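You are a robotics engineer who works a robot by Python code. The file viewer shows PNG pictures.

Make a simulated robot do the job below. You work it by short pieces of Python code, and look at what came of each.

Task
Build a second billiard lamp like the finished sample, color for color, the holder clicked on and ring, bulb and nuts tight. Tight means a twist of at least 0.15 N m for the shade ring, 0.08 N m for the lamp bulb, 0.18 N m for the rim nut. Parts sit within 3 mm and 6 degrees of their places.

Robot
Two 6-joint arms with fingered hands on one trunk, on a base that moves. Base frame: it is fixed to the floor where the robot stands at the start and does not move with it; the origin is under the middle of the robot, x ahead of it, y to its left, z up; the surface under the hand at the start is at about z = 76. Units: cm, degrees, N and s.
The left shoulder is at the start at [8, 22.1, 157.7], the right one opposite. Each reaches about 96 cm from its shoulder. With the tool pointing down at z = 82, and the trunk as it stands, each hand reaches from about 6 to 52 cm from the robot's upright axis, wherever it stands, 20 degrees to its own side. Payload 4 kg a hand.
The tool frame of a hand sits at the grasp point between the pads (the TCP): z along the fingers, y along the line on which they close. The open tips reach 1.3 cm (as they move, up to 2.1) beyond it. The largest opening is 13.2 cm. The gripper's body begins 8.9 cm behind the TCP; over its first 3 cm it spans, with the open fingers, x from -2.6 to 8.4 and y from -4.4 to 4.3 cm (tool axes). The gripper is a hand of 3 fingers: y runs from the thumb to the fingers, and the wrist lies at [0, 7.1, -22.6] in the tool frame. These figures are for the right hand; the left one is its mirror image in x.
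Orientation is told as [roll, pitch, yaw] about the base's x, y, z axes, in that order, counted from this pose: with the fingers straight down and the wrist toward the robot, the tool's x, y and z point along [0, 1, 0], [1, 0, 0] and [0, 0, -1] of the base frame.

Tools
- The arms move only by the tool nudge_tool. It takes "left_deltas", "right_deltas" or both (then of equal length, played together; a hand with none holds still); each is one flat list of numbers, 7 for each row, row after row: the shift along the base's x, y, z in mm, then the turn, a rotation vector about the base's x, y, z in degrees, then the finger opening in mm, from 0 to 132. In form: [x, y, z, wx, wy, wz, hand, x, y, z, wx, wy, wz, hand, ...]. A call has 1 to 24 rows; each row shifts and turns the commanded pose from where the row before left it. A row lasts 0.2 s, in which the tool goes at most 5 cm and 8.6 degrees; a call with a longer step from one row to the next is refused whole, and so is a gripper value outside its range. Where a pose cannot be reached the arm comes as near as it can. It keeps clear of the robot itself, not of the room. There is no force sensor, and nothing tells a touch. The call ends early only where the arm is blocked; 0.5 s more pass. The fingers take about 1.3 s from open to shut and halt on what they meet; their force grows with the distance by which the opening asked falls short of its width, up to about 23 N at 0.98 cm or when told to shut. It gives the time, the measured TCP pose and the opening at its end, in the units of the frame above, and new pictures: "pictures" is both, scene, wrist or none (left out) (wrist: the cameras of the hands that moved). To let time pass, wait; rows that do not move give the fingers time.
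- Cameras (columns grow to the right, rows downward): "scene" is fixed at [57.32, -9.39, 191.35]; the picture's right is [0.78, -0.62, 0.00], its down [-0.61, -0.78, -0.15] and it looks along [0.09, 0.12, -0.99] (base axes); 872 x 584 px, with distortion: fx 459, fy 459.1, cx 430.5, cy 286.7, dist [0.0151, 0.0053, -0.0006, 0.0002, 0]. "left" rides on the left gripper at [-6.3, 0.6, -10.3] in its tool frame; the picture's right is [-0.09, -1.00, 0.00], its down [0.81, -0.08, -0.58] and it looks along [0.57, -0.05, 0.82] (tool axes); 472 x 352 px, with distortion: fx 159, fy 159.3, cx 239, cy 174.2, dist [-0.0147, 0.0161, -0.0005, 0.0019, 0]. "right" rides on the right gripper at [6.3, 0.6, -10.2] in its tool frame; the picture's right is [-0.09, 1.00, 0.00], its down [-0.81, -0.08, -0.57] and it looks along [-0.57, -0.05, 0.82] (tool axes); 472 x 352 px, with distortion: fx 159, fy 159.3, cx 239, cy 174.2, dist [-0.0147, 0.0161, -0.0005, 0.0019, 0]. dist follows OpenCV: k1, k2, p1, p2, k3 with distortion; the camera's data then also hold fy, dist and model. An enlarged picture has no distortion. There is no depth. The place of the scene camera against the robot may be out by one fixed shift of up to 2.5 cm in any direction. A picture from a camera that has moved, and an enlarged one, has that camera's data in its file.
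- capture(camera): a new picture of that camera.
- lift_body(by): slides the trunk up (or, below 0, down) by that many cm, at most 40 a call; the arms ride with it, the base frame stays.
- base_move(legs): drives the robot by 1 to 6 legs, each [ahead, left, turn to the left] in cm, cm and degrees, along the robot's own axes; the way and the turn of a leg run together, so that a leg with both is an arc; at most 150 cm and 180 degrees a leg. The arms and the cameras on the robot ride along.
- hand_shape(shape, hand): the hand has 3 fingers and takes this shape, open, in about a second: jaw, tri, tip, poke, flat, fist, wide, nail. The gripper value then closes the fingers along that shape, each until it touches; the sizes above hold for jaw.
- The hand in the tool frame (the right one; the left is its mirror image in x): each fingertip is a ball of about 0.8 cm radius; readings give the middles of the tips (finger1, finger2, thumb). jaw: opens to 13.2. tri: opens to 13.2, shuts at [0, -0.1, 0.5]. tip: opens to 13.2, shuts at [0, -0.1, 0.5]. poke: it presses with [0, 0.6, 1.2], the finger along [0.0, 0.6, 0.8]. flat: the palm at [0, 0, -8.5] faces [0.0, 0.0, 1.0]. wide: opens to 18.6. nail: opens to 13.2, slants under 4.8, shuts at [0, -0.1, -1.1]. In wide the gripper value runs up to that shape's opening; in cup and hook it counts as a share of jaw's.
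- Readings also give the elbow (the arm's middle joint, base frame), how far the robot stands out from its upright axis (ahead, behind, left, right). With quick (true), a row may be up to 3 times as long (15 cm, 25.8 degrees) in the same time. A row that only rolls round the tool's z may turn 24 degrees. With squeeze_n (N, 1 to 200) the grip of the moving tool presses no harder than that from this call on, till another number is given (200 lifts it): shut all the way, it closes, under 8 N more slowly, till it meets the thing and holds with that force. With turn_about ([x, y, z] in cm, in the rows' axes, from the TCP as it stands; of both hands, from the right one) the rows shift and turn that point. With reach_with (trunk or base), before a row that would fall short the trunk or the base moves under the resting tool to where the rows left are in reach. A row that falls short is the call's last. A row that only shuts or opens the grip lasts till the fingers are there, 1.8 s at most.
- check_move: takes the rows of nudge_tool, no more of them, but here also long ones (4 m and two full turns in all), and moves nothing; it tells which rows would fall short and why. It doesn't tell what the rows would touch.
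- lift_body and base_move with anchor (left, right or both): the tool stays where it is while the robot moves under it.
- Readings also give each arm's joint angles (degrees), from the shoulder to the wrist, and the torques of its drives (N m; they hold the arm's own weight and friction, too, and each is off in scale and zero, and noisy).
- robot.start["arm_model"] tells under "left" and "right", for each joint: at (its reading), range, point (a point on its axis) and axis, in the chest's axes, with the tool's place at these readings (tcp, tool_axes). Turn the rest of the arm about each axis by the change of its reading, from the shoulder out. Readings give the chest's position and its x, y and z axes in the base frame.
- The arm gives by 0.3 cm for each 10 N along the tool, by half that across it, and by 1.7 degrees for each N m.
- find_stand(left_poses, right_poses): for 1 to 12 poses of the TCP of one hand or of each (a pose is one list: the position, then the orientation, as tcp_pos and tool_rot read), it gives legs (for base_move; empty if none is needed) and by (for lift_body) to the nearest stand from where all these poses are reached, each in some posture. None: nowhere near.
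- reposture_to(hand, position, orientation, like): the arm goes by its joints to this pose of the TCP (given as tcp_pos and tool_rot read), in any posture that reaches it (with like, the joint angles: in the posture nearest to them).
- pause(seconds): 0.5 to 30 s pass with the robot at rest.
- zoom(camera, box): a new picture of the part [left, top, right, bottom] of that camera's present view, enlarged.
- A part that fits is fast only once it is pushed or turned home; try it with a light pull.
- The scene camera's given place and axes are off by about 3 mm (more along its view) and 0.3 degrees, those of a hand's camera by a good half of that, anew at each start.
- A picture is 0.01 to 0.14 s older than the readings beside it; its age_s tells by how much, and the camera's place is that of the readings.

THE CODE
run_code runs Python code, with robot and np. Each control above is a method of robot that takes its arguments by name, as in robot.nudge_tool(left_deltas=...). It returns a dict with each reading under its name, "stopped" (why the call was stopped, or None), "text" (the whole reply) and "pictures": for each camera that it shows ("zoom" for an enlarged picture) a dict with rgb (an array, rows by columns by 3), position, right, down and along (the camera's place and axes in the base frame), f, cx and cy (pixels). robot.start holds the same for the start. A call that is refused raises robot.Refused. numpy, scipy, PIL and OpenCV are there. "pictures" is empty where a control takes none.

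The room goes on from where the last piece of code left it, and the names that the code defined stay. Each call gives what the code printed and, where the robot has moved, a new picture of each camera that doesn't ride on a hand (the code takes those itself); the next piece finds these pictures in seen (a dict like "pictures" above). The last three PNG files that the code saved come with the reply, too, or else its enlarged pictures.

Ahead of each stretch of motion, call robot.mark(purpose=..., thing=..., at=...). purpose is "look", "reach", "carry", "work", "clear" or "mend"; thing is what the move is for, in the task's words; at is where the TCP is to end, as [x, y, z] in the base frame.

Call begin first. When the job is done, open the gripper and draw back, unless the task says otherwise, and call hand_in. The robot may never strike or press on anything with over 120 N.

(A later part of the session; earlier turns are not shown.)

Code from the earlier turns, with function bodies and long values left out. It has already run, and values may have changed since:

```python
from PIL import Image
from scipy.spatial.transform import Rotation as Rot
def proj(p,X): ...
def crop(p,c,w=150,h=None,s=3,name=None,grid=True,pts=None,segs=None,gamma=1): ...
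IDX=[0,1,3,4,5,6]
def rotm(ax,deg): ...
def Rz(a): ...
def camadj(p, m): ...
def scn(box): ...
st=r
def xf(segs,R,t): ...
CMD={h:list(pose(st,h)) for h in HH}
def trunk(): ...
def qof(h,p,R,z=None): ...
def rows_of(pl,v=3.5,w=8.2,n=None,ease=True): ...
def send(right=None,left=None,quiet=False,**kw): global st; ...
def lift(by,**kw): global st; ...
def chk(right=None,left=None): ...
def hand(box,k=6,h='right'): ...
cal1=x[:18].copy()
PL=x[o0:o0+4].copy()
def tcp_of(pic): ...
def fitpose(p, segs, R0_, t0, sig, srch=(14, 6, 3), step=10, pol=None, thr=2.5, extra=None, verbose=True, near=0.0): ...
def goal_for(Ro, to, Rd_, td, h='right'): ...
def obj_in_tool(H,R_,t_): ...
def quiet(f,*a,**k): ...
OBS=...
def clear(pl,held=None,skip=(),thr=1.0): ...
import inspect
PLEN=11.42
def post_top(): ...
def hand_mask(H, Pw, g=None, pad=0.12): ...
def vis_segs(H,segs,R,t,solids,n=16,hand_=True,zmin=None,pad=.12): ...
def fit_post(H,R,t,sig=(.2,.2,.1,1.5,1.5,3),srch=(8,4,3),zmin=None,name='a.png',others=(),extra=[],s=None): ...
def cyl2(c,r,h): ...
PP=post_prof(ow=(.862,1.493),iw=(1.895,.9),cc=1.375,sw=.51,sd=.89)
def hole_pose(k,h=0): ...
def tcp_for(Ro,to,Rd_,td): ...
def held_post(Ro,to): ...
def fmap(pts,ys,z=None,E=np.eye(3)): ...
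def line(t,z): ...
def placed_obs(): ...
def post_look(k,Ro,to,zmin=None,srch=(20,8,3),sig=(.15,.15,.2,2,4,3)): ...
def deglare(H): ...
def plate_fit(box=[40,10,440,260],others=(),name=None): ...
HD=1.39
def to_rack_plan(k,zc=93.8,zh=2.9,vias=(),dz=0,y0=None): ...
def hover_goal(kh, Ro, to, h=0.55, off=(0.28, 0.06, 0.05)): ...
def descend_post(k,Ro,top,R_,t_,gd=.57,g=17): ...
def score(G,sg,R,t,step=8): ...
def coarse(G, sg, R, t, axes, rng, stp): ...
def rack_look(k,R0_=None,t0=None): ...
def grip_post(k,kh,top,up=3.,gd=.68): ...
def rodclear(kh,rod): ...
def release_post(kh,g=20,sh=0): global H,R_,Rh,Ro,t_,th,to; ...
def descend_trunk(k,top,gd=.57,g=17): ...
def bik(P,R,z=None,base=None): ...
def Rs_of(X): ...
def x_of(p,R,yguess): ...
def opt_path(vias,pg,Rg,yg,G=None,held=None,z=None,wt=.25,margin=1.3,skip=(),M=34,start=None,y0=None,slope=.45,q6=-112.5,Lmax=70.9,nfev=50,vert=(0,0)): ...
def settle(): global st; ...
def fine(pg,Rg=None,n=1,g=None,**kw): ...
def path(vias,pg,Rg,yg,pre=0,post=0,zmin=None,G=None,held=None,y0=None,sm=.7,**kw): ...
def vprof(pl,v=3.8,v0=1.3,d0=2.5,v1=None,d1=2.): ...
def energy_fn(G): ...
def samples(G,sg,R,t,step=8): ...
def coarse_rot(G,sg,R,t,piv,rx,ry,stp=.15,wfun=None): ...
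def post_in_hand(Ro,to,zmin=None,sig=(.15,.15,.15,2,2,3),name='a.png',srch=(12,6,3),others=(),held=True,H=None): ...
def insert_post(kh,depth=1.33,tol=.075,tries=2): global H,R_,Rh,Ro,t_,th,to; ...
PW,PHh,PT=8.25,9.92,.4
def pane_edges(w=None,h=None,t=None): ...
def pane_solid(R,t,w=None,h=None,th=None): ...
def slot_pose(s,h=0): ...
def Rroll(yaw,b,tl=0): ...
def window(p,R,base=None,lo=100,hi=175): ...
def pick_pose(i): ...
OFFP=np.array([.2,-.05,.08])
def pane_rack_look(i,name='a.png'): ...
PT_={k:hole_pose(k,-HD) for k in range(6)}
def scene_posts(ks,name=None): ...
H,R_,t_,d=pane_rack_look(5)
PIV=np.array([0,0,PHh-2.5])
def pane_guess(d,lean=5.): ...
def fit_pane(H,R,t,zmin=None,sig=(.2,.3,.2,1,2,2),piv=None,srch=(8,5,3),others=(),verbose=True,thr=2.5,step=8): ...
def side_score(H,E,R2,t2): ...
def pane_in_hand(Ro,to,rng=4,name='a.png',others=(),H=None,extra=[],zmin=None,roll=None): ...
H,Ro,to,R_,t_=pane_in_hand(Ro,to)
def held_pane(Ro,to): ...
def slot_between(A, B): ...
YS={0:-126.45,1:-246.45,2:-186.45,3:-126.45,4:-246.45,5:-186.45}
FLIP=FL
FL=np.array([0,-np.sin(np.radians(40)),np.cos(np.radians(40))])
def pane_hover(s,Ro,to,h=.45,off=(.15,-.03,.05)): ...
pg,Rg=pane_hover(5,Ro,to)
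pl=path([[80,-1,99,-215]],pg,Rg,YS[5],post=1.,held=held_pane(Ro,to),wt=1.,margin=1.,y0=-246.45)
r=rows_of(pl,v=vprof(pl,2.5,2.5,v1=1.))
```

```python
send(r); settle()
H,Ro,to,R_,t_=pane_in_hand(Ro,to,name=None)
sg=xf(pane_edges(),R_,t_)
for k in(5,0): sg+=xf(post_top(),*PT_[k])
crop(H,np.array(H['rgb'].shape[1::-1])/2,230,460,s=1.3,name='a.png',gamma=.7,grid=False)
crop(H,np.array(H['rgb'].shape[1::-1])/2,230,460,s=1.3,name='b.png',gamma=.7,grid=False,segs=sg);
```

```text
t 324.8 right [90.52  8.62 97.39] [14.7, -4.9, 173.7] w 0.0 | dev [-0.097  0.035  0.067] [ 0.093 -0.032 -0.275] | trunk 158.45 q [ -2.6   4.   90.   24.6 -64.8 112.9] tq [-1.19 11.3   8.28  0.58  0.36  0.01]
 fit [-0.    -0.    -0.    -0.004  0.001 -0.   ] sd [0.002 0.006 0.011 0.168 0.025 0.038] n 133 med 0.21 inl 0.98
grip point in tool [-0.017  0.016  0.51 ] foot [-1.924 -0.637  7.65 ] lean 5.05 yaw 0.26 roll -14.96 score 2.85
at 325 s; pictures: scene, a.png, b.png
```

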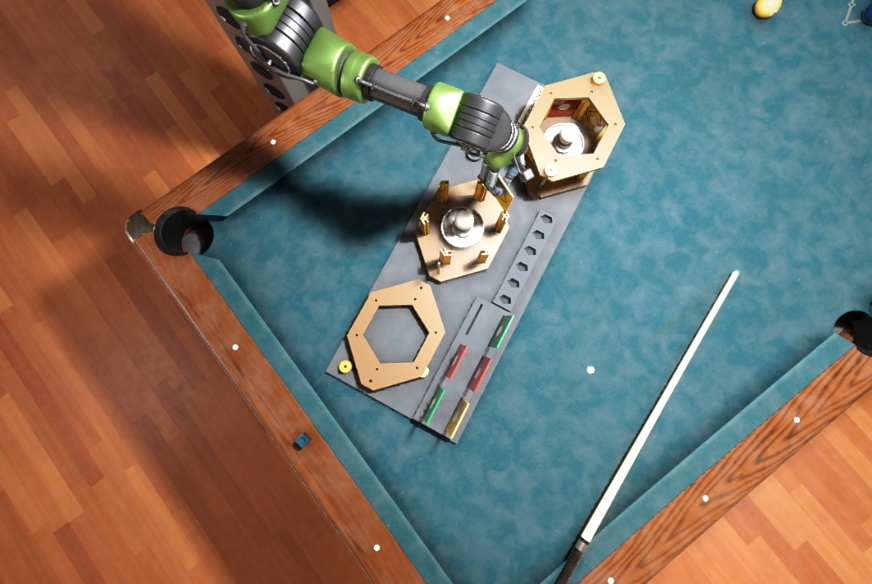

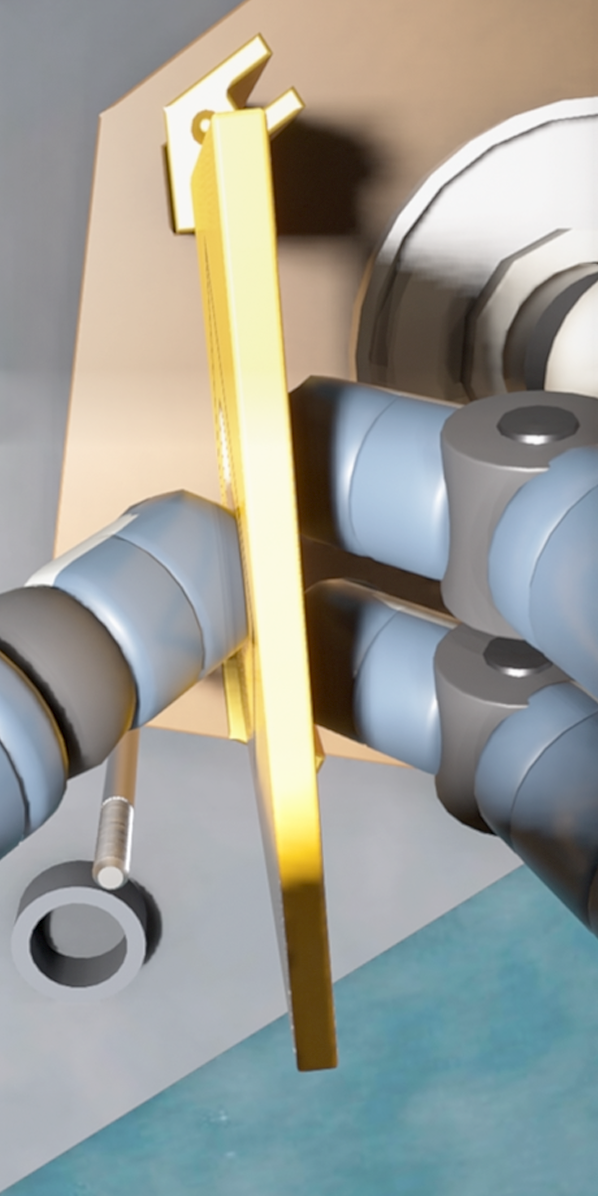

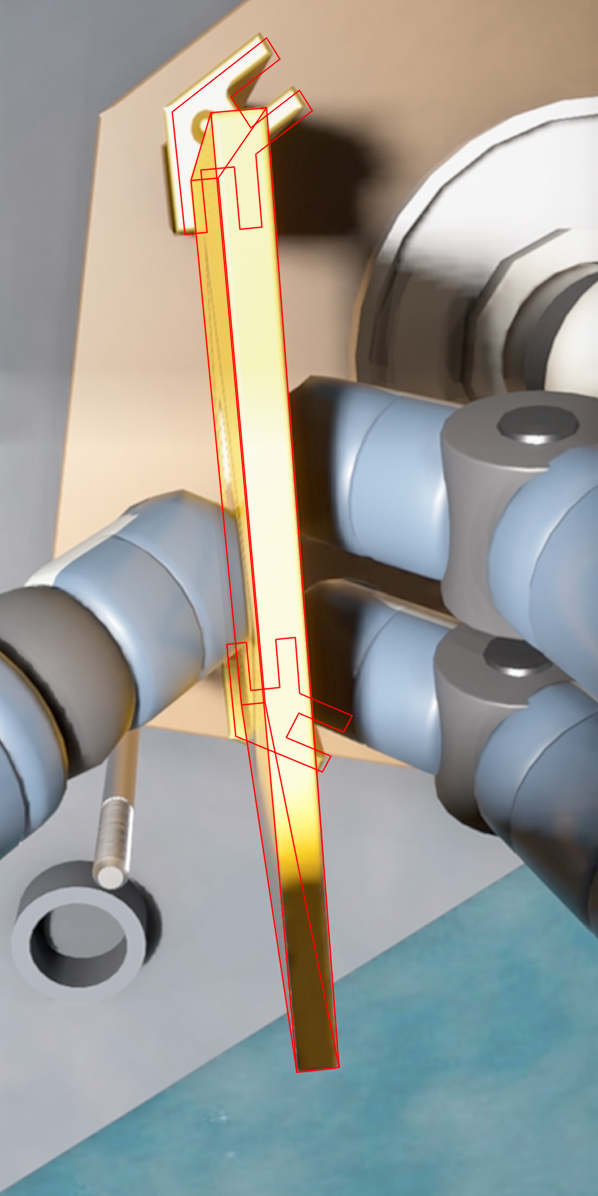

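```python
TOPV=np.array([0,0,PLEN])
def fit_slot(s,H,R_,t_,pic=True,free=True):
    G=deglare(H); G.pop('_f',None); ks=(s,(s+1)%6); occ=[pane_solid(R_,t_,PW+.12,PHh,PT+.12)]+[f for k,f in OBS.items() if k.startswith('pane_')]
    Rs_,ts_,_=slot_between(PT_[ks[0]],PT_[ks[1]]); R,t=Rs_,ts_.copy()
    loc=[(Rs_.T@PT_[k][0],Rs_.T@(PT_[k][1]-ts_)) for k in ks]
    def segs_of(R,t):
        out=[]
        for Rl,tl in loc:
            Rw,tw=R@Rl,t+R@tl; out.append(xf(vis_segs(H,post_top(),Rw,tw,occ+[cyl2(tw+Rw@[.31,0,PLEN],.29,.62)],n=12,pad=.05),Rl,tl))
        return out
    sg=sum(segs_of(R,t),[]); t=coarse(G,sg,R,t,[R[:,0],R[:,1]],(.45,.45),.025)
    for it in range(2):
        sg=sum(segs_of(R,t),[]); R,t=fitpose(G,sg,R,t,[.2,.2,.1,1e-4,1e-4,.4],srch=(5,3,2) if it==0 else (3,2),step=3,verbose=it==1,near=.3)
    P2=[]; dr=[]
    for (Rl,tl),sg in zip(loc,segs_of(R,t)):
        Rw,tw=R@Rl,t+R@tl+TOPV; sl=[(Rl.T@(a-tl)-TOPV,Rl.T@(b-tl)-TOPV) for a,b in sg]
        near=np.linalg.norm((tw-H['position'])[:2])<6
        if free and len(sl)>=2: R2,t2=fitpose(G,sl,Rw,tw,[.04,.04,1e-4,1e-4,1e-4,.7 if near else .3],srch=(3,2),step=3,verbose=False,near=.3)
        else: R2,t2=Rw,tw
        P2.append((R2,t2-TOPV)); dr+=xf(sl,R2,t2); print('  post','near' if near else 'far',len(sl),'segs; own shift',R.T@(t2-tw),'%.1f'%Rot.from_matrix(Rw.T@R2).as_rotvec(degrees=True)[2])
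    Rh,th,L=slot_between(*P2); Rf=Rh@Rz(FLIP[s])
    ends=[Rh.T@(t_+R_@[0,y,0]-th) for y in(PW/2,-PW/2)]
    print('slot length %.2f'%L,'foot',Rh.T@(t_-th),'near end',ends[0],'far end',ends[1],'rot',Rot.from_matrix(Rf.T@R_).as_rotvec(degrees=True))
    if pic:
        sp=xf(vis_segs(H,pane_edges(),R_,t_,[pane_solid(R_,t_)],n=24),R_,t_)+xf([e for e in pane_edges() if e[0][2]<1 and e[1][2]<1],R_,t_); ims=[]
        for y in(PW/2,-PW/2):
            c=proj(H,t_+R_@[0,y,0]); ims.append(np.hstack([crop(H,c,60,70,s=4,gamma=1.3,grid=False),crop(H,c,60,70,s=4,gamma=1.3,grid=False,segs=sp+sum([xf(post_top(),*p) for p in P2],[]))]))
        Image.fromarray(np.vstack(ims)).save('a.png')
    return Rf,th,Rh
def pane_look(s,Ro,to,rng=2,**kw):
    H=hand([205,65,290,240],k=6)
    H,Ro,to,R_,t_=pane_in_hand(Ro,to,H=H,name=None,rng=rng,others=[OBS['post%d'%k] for k in(s,(s+1)%6)] if kw.pop('inside',False) else ())
    Rf,th,Rh=fit_slot(s,H,R_,t_,**kw); return H,Ro,to,R_,t_,Rf,th,Rh
H,Ro,to,R_,t_,Rf,th,Rh=pane_look(5,Ro,to)
S=scn([455,165,530,240]); crop(S,proj(S,th),190,190,s=2.5,name='b.png',grid=False,gamma=1.1);
```

```text
fit [-0.    -0.    -0.    -0.001  0.     0.   ] sd [0.002 0.006 0.011 0.167 0.026 0.037] n 132 med 0.20 inl 0.98
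grip point in tool [-0.02   0.016  0.514] foot [-1.931 -0.638  7.653] lean 5.05 yaw 0.24 roll -14.98 score 2.92
 fit [-0.     0.002  0.009  0.     0.     0.001] sd [0.004 0.005 0.03  0.    0.    0.046] n 87 med 0.19 inl 0.92
  post near 9 segs; own shift [-0.001 -0.003 -0.   ] -0.6
  post far 3 segs; own shift [-0.001 -0.001  0.   ] 0.1
slot length 8.46 foot [0.138 0.095 0.706] near end [ 0.105 -4.031  0.675] far end [0.17  4.221 0.736] rot [-0.419  0.329 -0.45 ]
at 325 s; pictures: a.png, b.png
```

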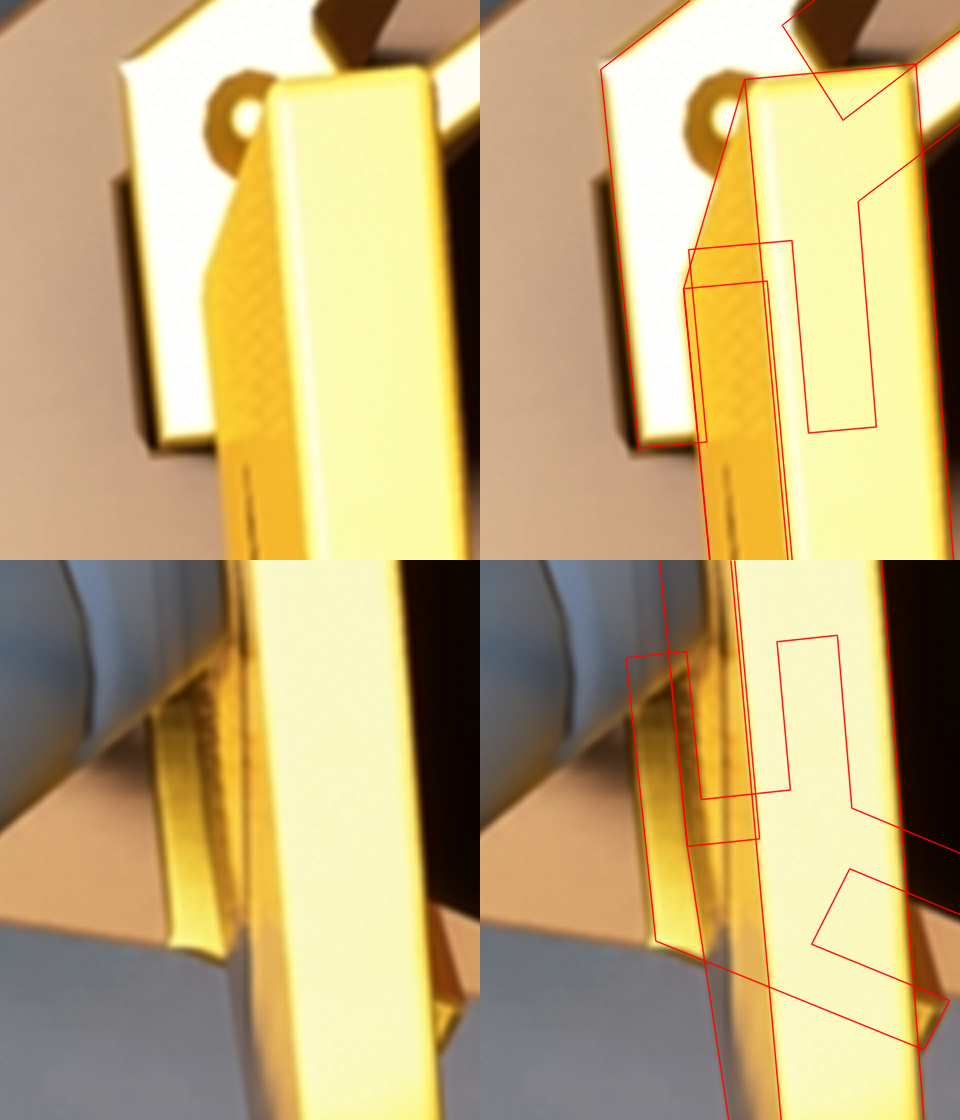

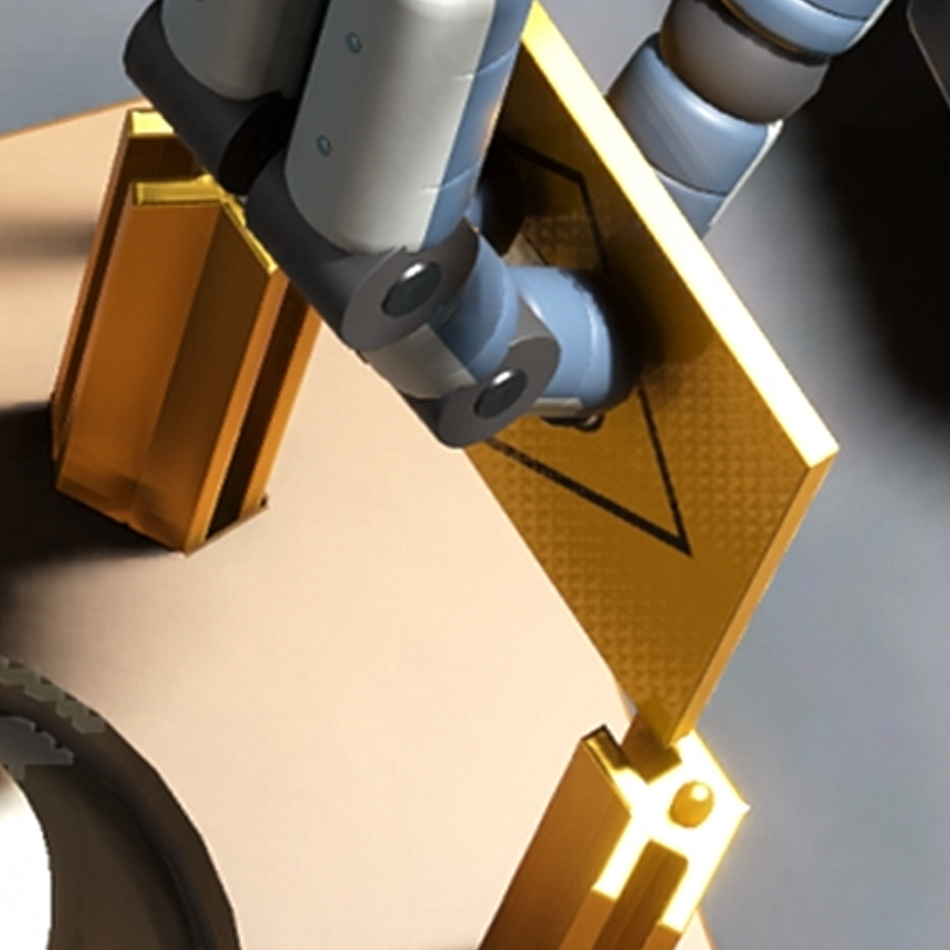

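```python
pg,Rg=goal_for(R_,t_,Rf,th+[0,0,.35]); fine(pg,Rg,n=2)
H,Ro,to,R_,t_,Rf,th,Rh=pane_look(5,Ro,to)
```

```text
fit [ 0. -0. -0. -0. -0.  0.] sd [0.002 0.006 0.012 0.187 0.027 0.039] n 134 med 0.24 inl 0.93
grip point in tool [-0.022  0.014  0.514] foot [-1.935 -0.64   7.652] lean 5.05 yaw 0.20 roll -15.00 score 2.87
 fit [-0.    -0.    -0.002  0.    -0.     0.007] sd [0.004 0.004 0.024 0.    0.    0.051] n 105 med 0.16 inl 0.93
  post near 11 segs; own shift [-0.001 -0.002 -0.   ] -0.3
  post far 4 segs; own shift [-0.007 -0.003 -0.   ] 1.8
slot length 8.46 foot [-0.056  0.023  0.389] near end [-0.035 -4.104  0.382] far end [-0.077  4.149  0.396] rot [-0.097 -0.044  0.297]
at 327 s; pictures: scene, a.png
```

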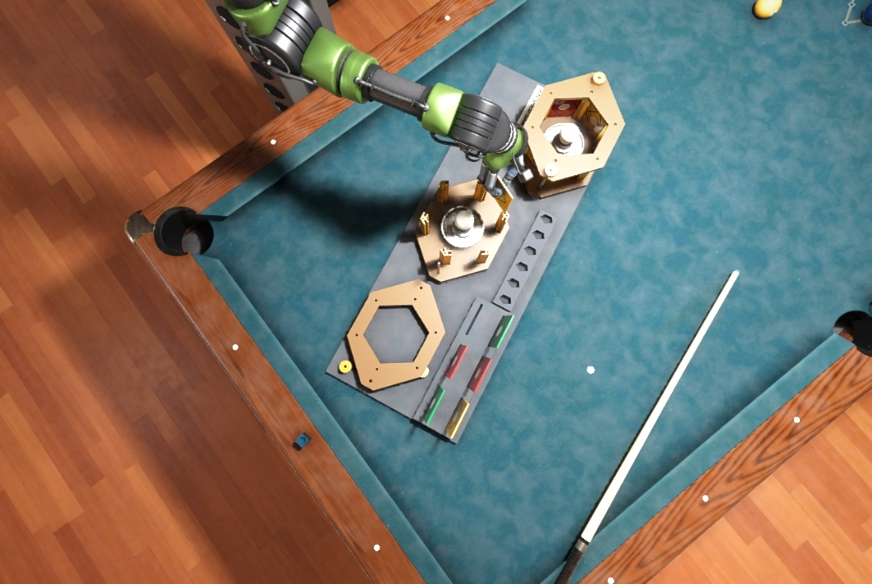

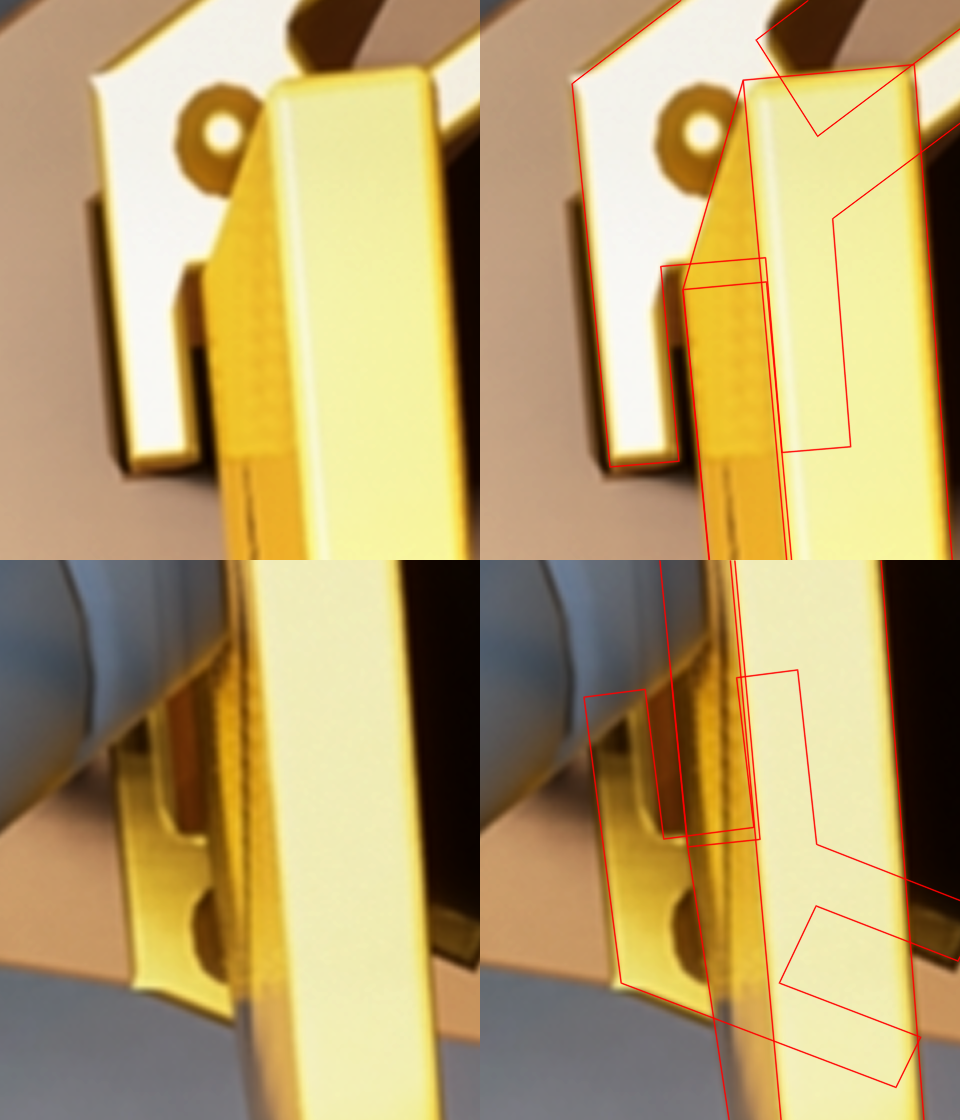

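```python
src=inspect.getsource(fit_slot).replace(".7 if near else .3",".7 if near else 1e-4"); exec(src)
Rf,th,Rh=fit_slot(5,H,R_,t_,pic=False)
def slot_err(): 
    e=Rh.T@(t_-th); ends=[(Rh.T@(t_+R_@[0,y,0]-th))[0] for y in(PW/2,-PW/2)]; return e,np.array(ends),Rot.from_matrix(Rf.T@R_).as_rotvec(degrees=True)
def nudge_pane(k=.8,h=None):
    e,ends,rv=slot_err(); D=Rz(-rv[2]*k); td=t_+Rh@[-e[0]*k,-e[1]*k,0 if h is None else h-e[2]]
    pg,Rg=goal_for(R_,t_,D@R_,td); fine(pg,Rg,n=1)
nudge_pane(.8)
H,Ro,to,R_,t_,Rf,th,Rh=pane_look(5,Ro,to)
```

```text
fit [-0.    -0.    -0.002  0.    -0.     0.007] sd [0.004 0.004 0.024 0.    0.    0.051] n 105 med 0.16 inl 0.93
  post near 11 segs; own shift [-0.001 -0.002 -0.   ] -0.3
  post far 4 segs; own shift [-0.001  0.002 -0.   ] 0.0
slot length 8.46 foot [-0.048  0.025  0.389] near end [-0.035 -4.102  0.382] far end [-0.061  4.151  0.396] rot [-0.097 -0.044  0.184]
 fit [-0.    -0.    -0.    -0.004  0.     0.001] sd [0.002 0.007 0.013 0.2   0.027 0.038] n 136 med 0.25 inl 0.95
grip point in tool [-0.021  0.013  0.513] foot [-1.934 -0.641  7.651] lean 5.05 yaw 0.21 roll -15.00 score 2.84
 fit [ 0.002  0.001  0.    -0.     0.     0.014] sd [0.004 0.005 0.029 0.    0.    0.053] n 104 med 0.25 inl 0.92
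  post near 10 segs; own shift [-0.003 -0.004 -0.   ] -0.5
  post far 3 segs; own shift [-0.002  0.001 -0.   ] 0.0
slot length 8.46 foot [-0.015  0.027  0.408] near end [-0.005 -4.1    0.401] far end [-0.025  4.154  0.415] rot [-0.1   -0.041  0.144]
at 327 s; pictures: scene, a.png
```

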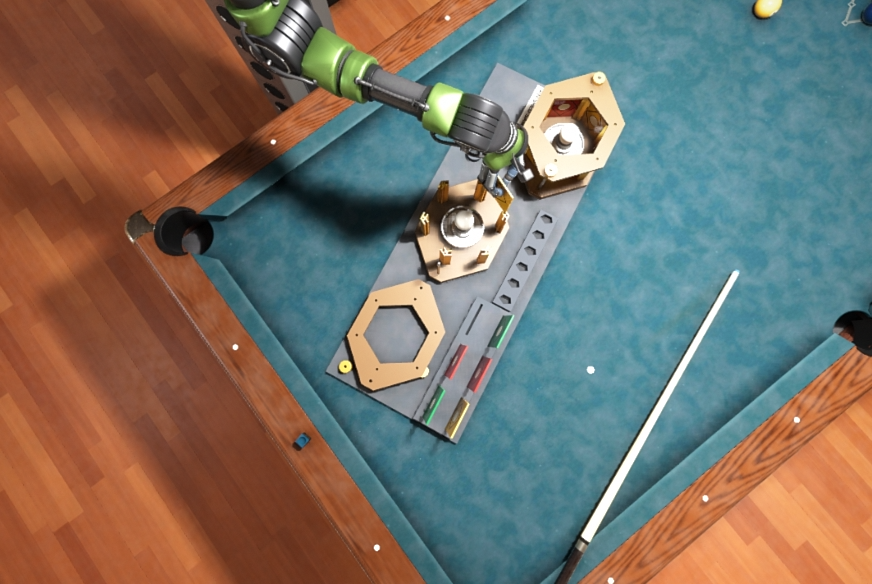

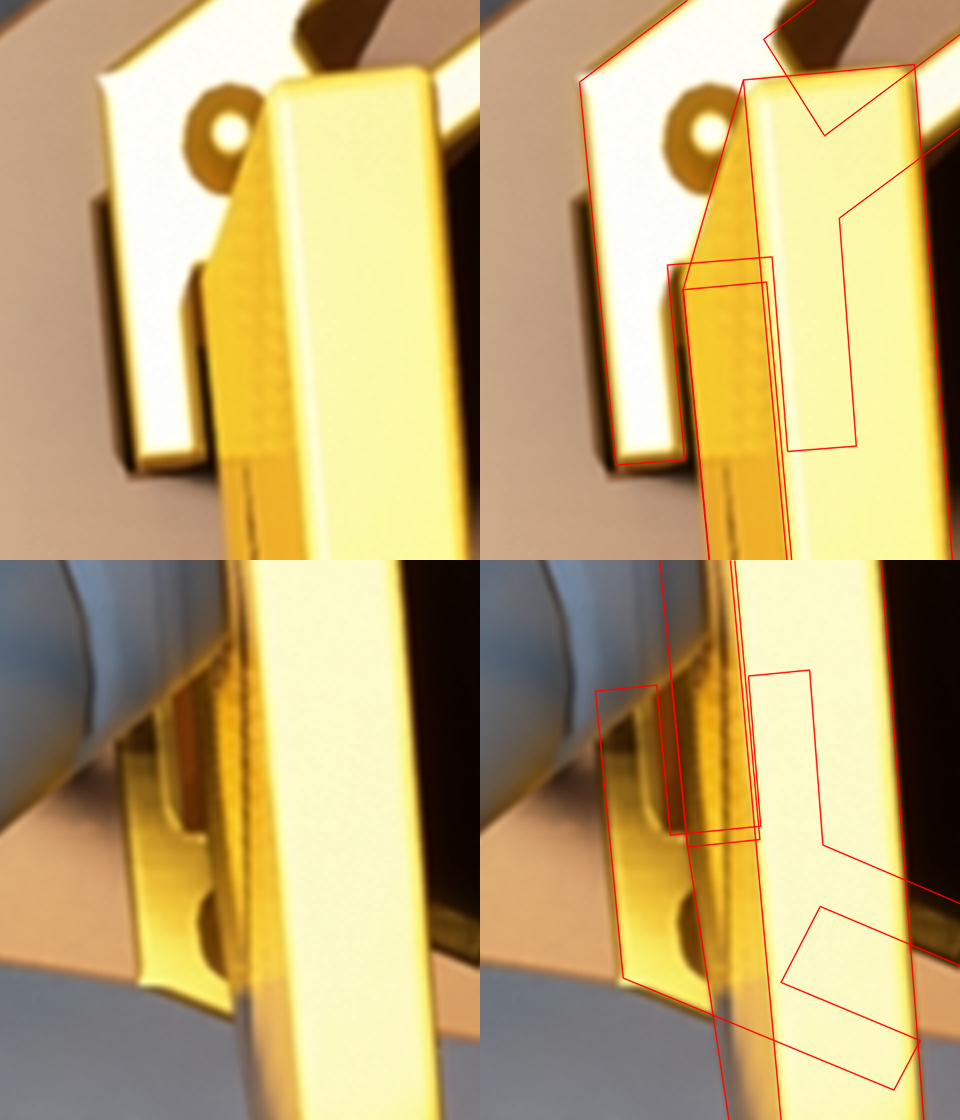

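```python
lift(-.9)
H,Ro,to,R_,t_,Rf,th,Rh=pane_look(5,Ro,to,inside=True)
```

```text
t 328.1 right [90.66  8.5  96.21] [15.0, -5.0, 174.1] w 0.0 | dev [ 0.106 -0.033  0.146] [ 0.188 -0.273 -0.151] | trunk 157.67 q [ -2.6   4.   89.3  24.5 -64.1 112. ] tq [-1.64 11.36  7.81  0.6   0.46  0.01]
 fit [ 0.    -0.    -0.    -0.003 -0.002 -0.   ] sd [0.002 0.007 0.013 0.209 0.027 0.039] n 128 med 0.22 inl 0.95
grip point in tool [-0.025  0.003  0.518] foot [-1.961 -0.655  7.65 ] lean 5.08 yaw 0.68 roll -15.19 score 2.96
 fit [ 0.     0.     0.003 -0.     0.     0.002] sd [0.004 0.005 0.026 0.    0.    0.047] n 97 med 0.39 inl 0.96
  post near 9 segs; own shift [ 0.001 -0.003  0.   ] -0.7
  post far 5 segs; own shift [-0.001 -0.004 -0.   ] 0.0
slot length 8.45 foot [ 0.033  0.032 -0.496] near end [ 0.021 -4.095 -0.516] far end [ 0.046  4.158 -0.475] rot [-0.286 -0.016 -0.173]
at 328 s; pictures: scene, a.png
```

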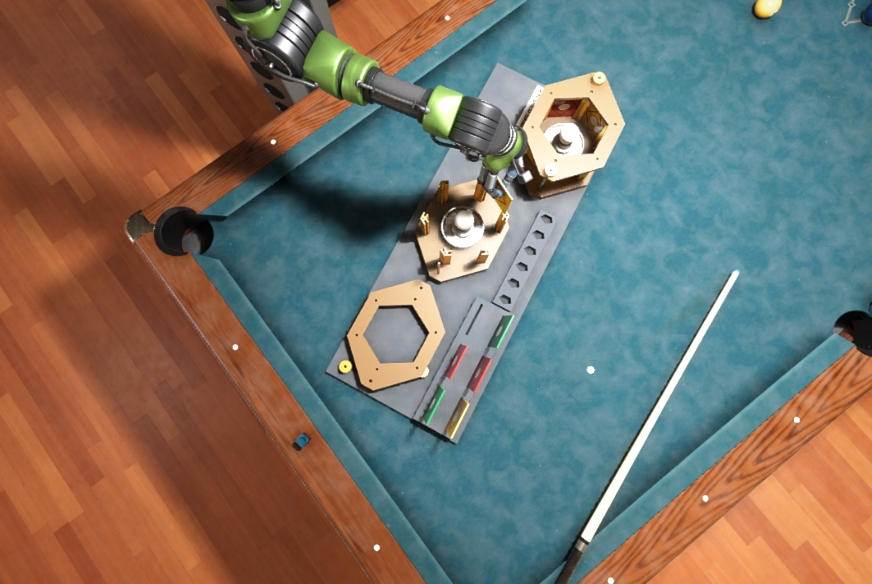

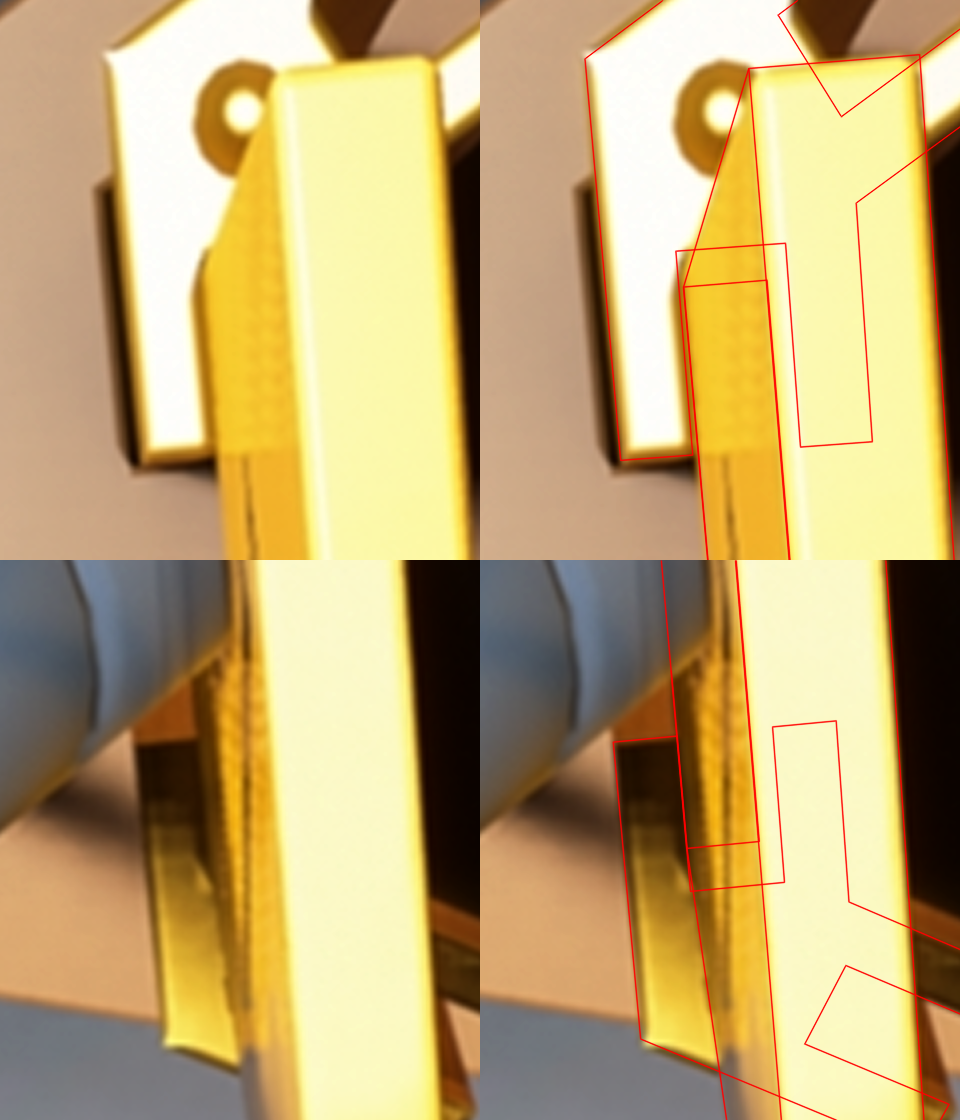

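```python
def pane_deep(s,Ro,to,name='a.png'):
    H=hand([195,40,300,250],k=6); p_,Rt=tcp_of(camadj(H,-cal1[12:18])); R,t=Rt@Ro,p_+Rt@to
    top=[e for e in pane_edges() if e[0][2]>1 and e[1][2]>1]; tp=np.array([0,0,PHh]); t=coarse(H,top,R,t,[R[:,0]],(.3,),.0125)
    R,tt=fitpose(H,[(a-tp,b-tp) for a,b in top],R,t+R@tp,[.2,.3,.3,1e-4,1e-4,1.5],srch=(20,10,5,3),step=4,verbose=False); t=tt-R@tp
    Ro,to=obj_in_tool(H,R,t); print('grip point in tool',to+Ro@PIV,'yaw %.2f'%np.degrees(Ro[1,1]))
    Rf,th,Rh=quiet(fit_slot,s,H,R,t,pic=False); print('pane top in slot frame',Rh.T@(tt-th))
    crop(H,np.array(H['rgb'].shape[1::-1])/2,310,620,s=.9,name=name,gamma=.9,grid=False,segs=xf(top,R,t))
    return H,Ro,to,R,t,Rf,th,Rh
lift(-4.6)
H,Ro,to,R_,t_,Rf,th,Rh=pane_deep(5,Ro,to)
```

```text
t 329.4 right [90.43  8.63 91.61] [15.1, -5.0, 174.1] w 0.0 | dev [-0.124  0.097  0.146] [ 0.089 -0.263 -0.142] | trunk 152.98 q [ -2.6   3.9  89.5  24.5 -64.3 112.1] tq [-1.31 11.78  7.94  0.71  0.48 -0.07]
grip point in tool [-0.028  0.001  0.521] yaw 0.76
  post near 10 segs; own shift [ 0.001 -0.002  0.   ] -0.4
  post far 9 segs; own shift [-0.    -0.001  0.   ] 0.0
slot length 8.46 foot [ 0.004  0.077 -5.225] near end [-0.013 -4.049 -5.244] far end [ 0.02   4.203 -5.205] rot [-0.277 -0.065 -0.232]
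pane top in slot frame [0.013 0.029 4.694]
at 329 s; pictures: scene, a.png
```

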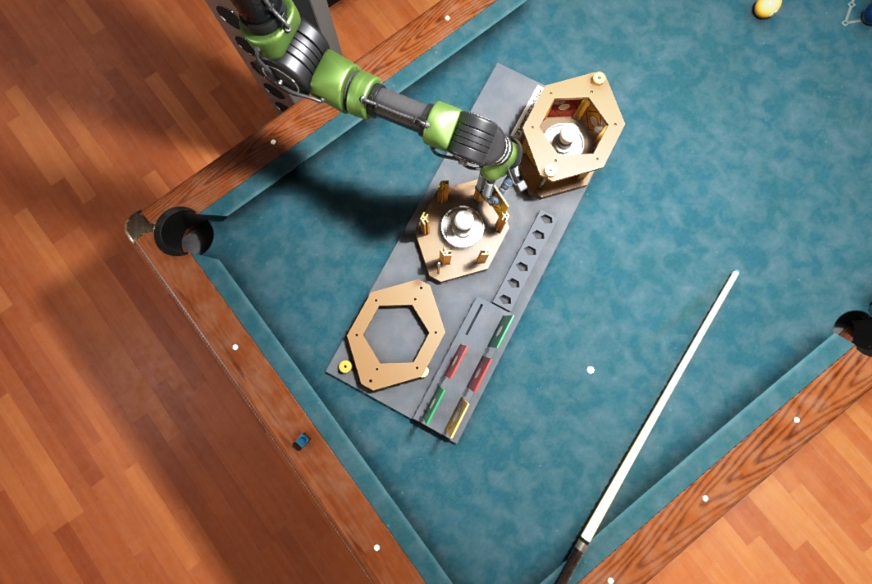

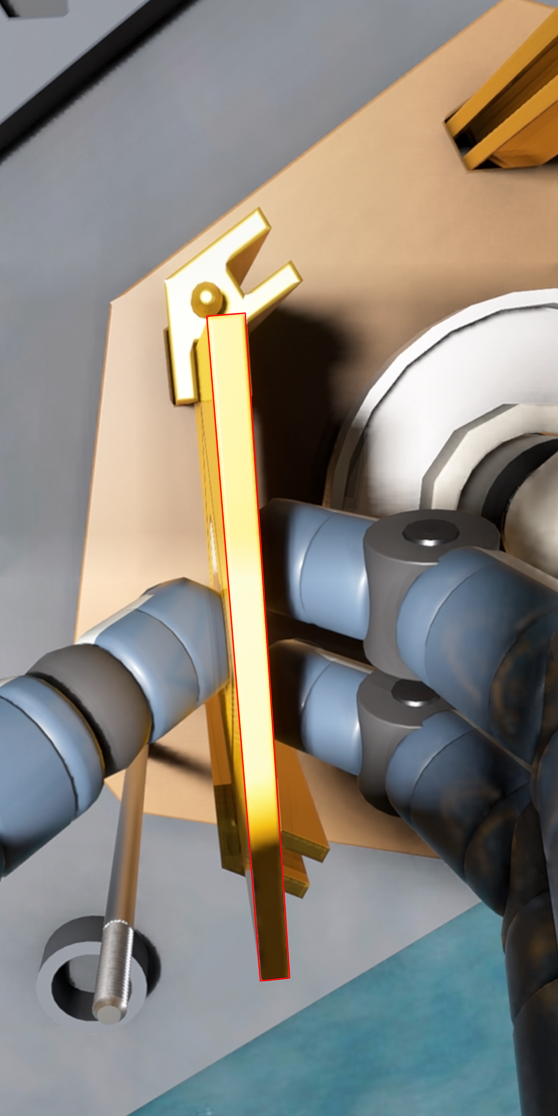

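```python
pf=CMD['right'][0]-[0,0,4.7]
clear(dict(P=np.array([pf]),R=[CMD['right'][1]],G=[16]),thr=1)
lift(-4.65)
H,Ro,to,R_,t_,Rf,th,Rh=pane_deep(5,Ro,to)
```

```text
clear {'post0': (1.75, 0.0, 13), 'post5': (1.46, 0.0, 0)}
t 330.7 right [90.47  8.66 87.07] [15.1, -5.0, 174.1] w 0.0 | dev [-0.084  0.127  0.256] [ 0.089 -0.263 -0.142] | trunk 148.34 q [ -2.7   3.9  89.4  24.5 -64.2 112.1] tq [-1.21 10.61  8.07  0.67  0.43 -0.02]
grip point in tool [-0.02   0.     0.515] yaw 0.91
  post near 14 segs; own shift [-0.     0.001  0.   ] 0.0
  post far 13 segs; own shift [ 0.001 -0.001  0.   ] 0.0
slot length 8.45 foot [ 0.037  0.094 -9.827] near end [ 0.018 -4.031 -9.847] far end [ 0.056  4.22  -9.808] rot [-0.275  0.016 -0.269]
pane top in slot frame [0.031 0.047 0.091]
at 331 s; pictures: scene, a.png
```

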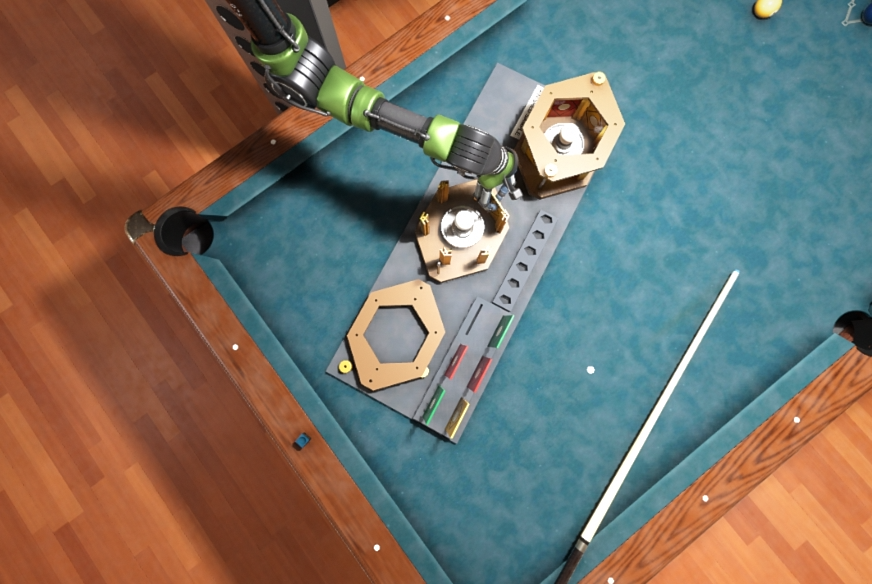

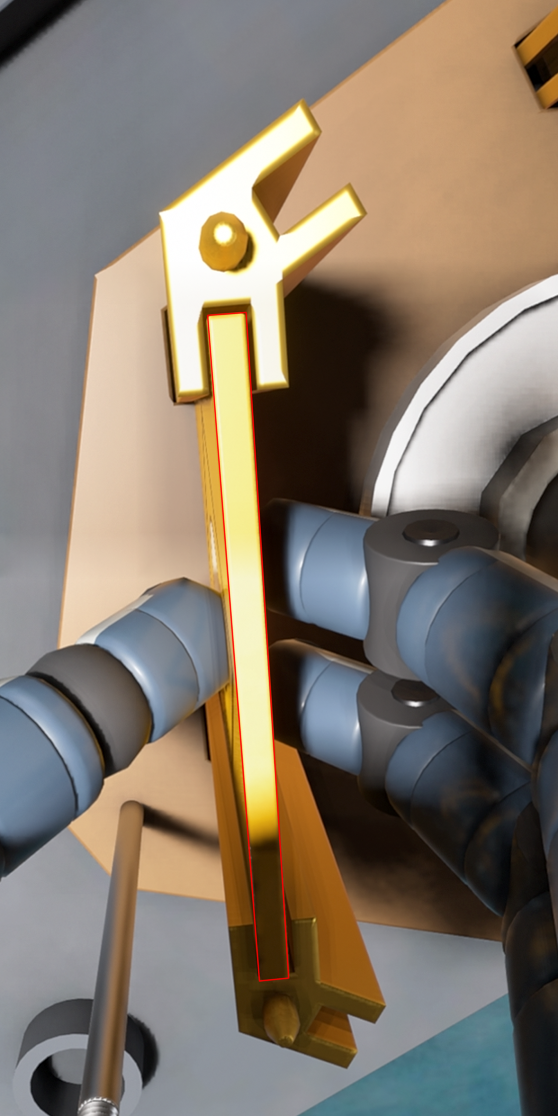

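```python
def release_pane(s):
    global H,Ro,to,R_,t_,Rf,th,Rh
    robot.mark(purpose='clear',thing='pane',at=[float(x) for x in CMD['right'][0]+[0,0,5]])
    send([[0,0,0,0,0,0,16]],quiet=True)
    H,Ro,to,R_,t_,Rf,th,Rh=pane_deep(s,Ro,to)
    OBS['pane_%d'%s]=pane_solid(*slot_pose(s))
release_pane(5)
scene_posts([1,2,3,4,5],'b.png')
```

```text
grip point in tool [0.004 0.048 0.532] yaw 0.81
  post near 14 segs; own shift [-0.    -0.001  0.   ] -0.1
  post far 15 segs; own shift [ 0.001 -0.002  0.   ] 0.0
slot length 8.45 foot [-0.015  0.063 -9.87 ] near end [-0.028 -4.063 -9.892] far end [-0.002  4.189 -9.848] rot [-0.302 -0.    -0.178]
pane top in slot frame [-0.018  0.011  0.047]
1 top off (radial,tangential) [-0.019 -0.034] yaw 0.2
2 top off (radial,tangential) [-0.022 -0.032] yaw 0.2
3 top off (radial,tangential) [-0.036  0.002] yaw 1.2
4 top off (radial,tangential) [-0.06 -0.03] yaw 0.9
5 top off (radial,tangential) [-0.016 -0.009] yaw 0.3
at 332 s; pictures: scene, a.png, b.png
```

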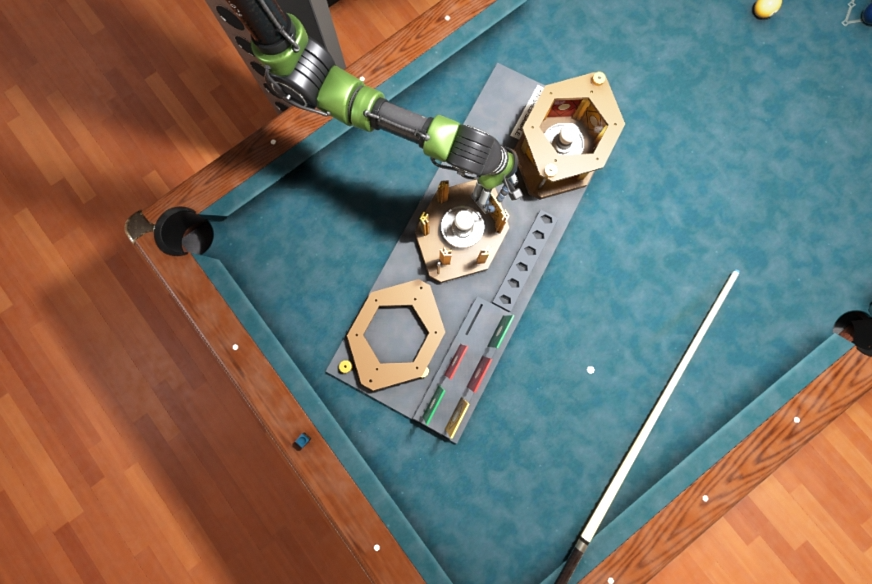

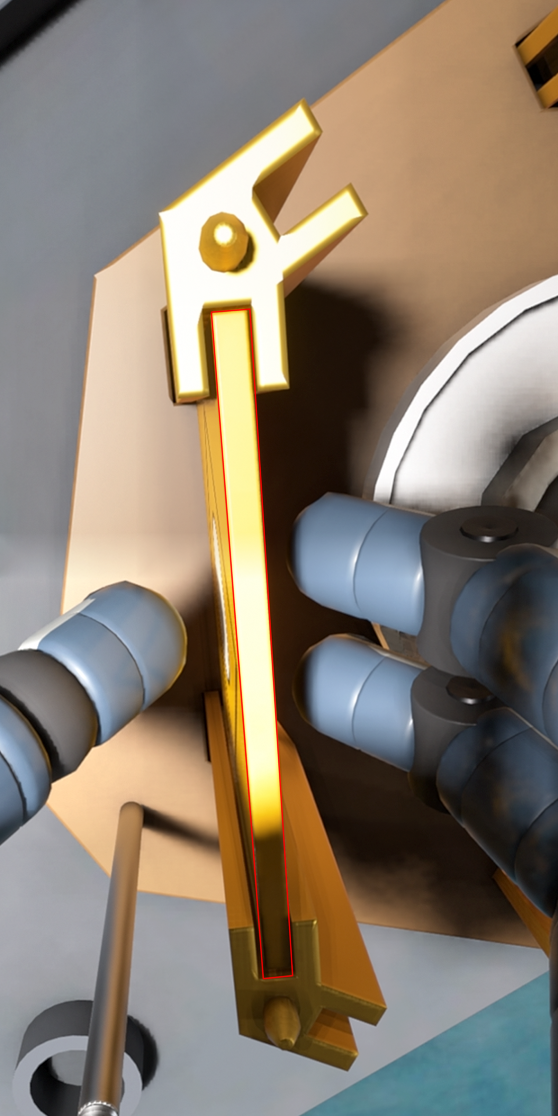

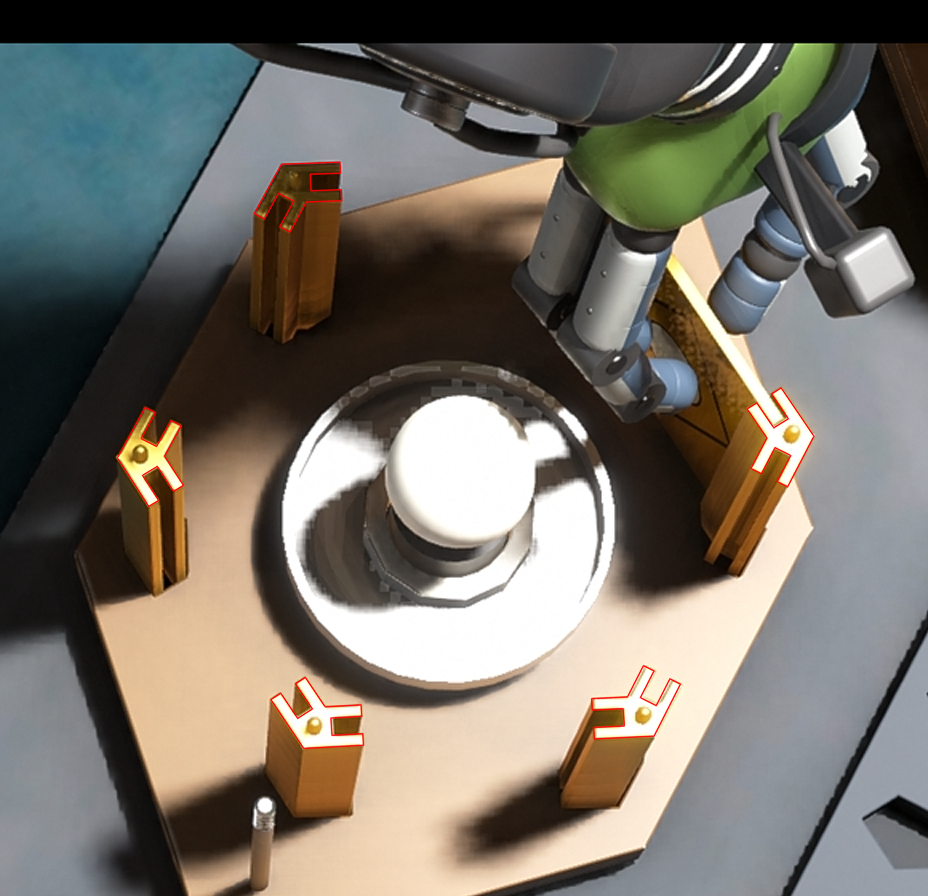

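```python
def to_pane_plan(i,Tpick,vias):
    pg,Rg=pick_pose(i); pg=pg+OFFP; dz=trunk()-Tpick; y0=YCUR
    pl=path(vias,pg+[0,0,dz],Rg,-246.45,pre=4.8,post=1.5 if dz<7 else 0,zmin=min(91.,pg[2]+dz),wt=.25,G=([0,.25,.8,1],[16,16,43,43]),y0=y0)
    print('dz',dz); r=rows_of(pl,v=vprof(pl,3.8,1.6,3.,v1=2.)); print(len(r)); chk(r); return pl,r,pg,dz
YCUR=-186.45; OFFP=np.array([.1,-.1,.0])
pl,r,pg,dz=to_pane_plan(4,143.5,[[78,0,93,-215]]); print(pl['X'][::25].round(1))
```

```text
right out of reach 0 tilt 0 qmin [ -3.   4.  58.  10. -71. 116.] qmax [ 29.  30.  97.  23. -47. 143.] jump 0.4
clear {'post5': (1.36, 0.1, 38), 'post4': (1.31, 0.35, 38), 'pane_5': (1.29, 0.05, 38)}
right out of reach 0 tilt 1 qmin [ -3.   4.  54.  10. -71. 112.] qmax [ 29.  31.  97.  24. -44. 142.] jump 0.4
clear {'post5': (1.36, 0.18, 38), 'post4': (1.3, 0.4, 38), 'pane_5': (0.49, 0.04, 0)}
dz 4.840000000000003
15
every row is in reach
[[  90.6    8.5   86.8 -185.1  -14.6    6.6   16. ]
 [  90.5    8.5   90.9 -185.2  -14.6    6.6   16. ]
 [  88.1    6.7   91.9 -190.1  -14.     7.2   16. ]
 [  85.3    4.5   92.2 -196.   -13.1    7.8   16. ]
 [  82.4    2.3   92.4 -201.9  -12.3    8.5   17.1]
 [  79.5    0.2   92.4 -207.8  -11.5    9.2   21.8]
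 [  76.6   -2.    92.3 -213.6  -10.7    9.9   26.5]
 [  73.7   -4.1   92.1 -219.5   -9.8   10.6   31.2]
 [  70.8   -6.3   91.9 -225.4   -9.    11.3   35.9]
 [  67.9   -8.4   91.6 -231.2   -8.2   12.    40.6]
 [  65.   -10.6   91.4 -237.1   -7.3   12.7   43. ]
 [  62.1  -12.7   91.1 -242.9   -6.5   13.3   43. ]]
at 332 s; pictures: scene
```

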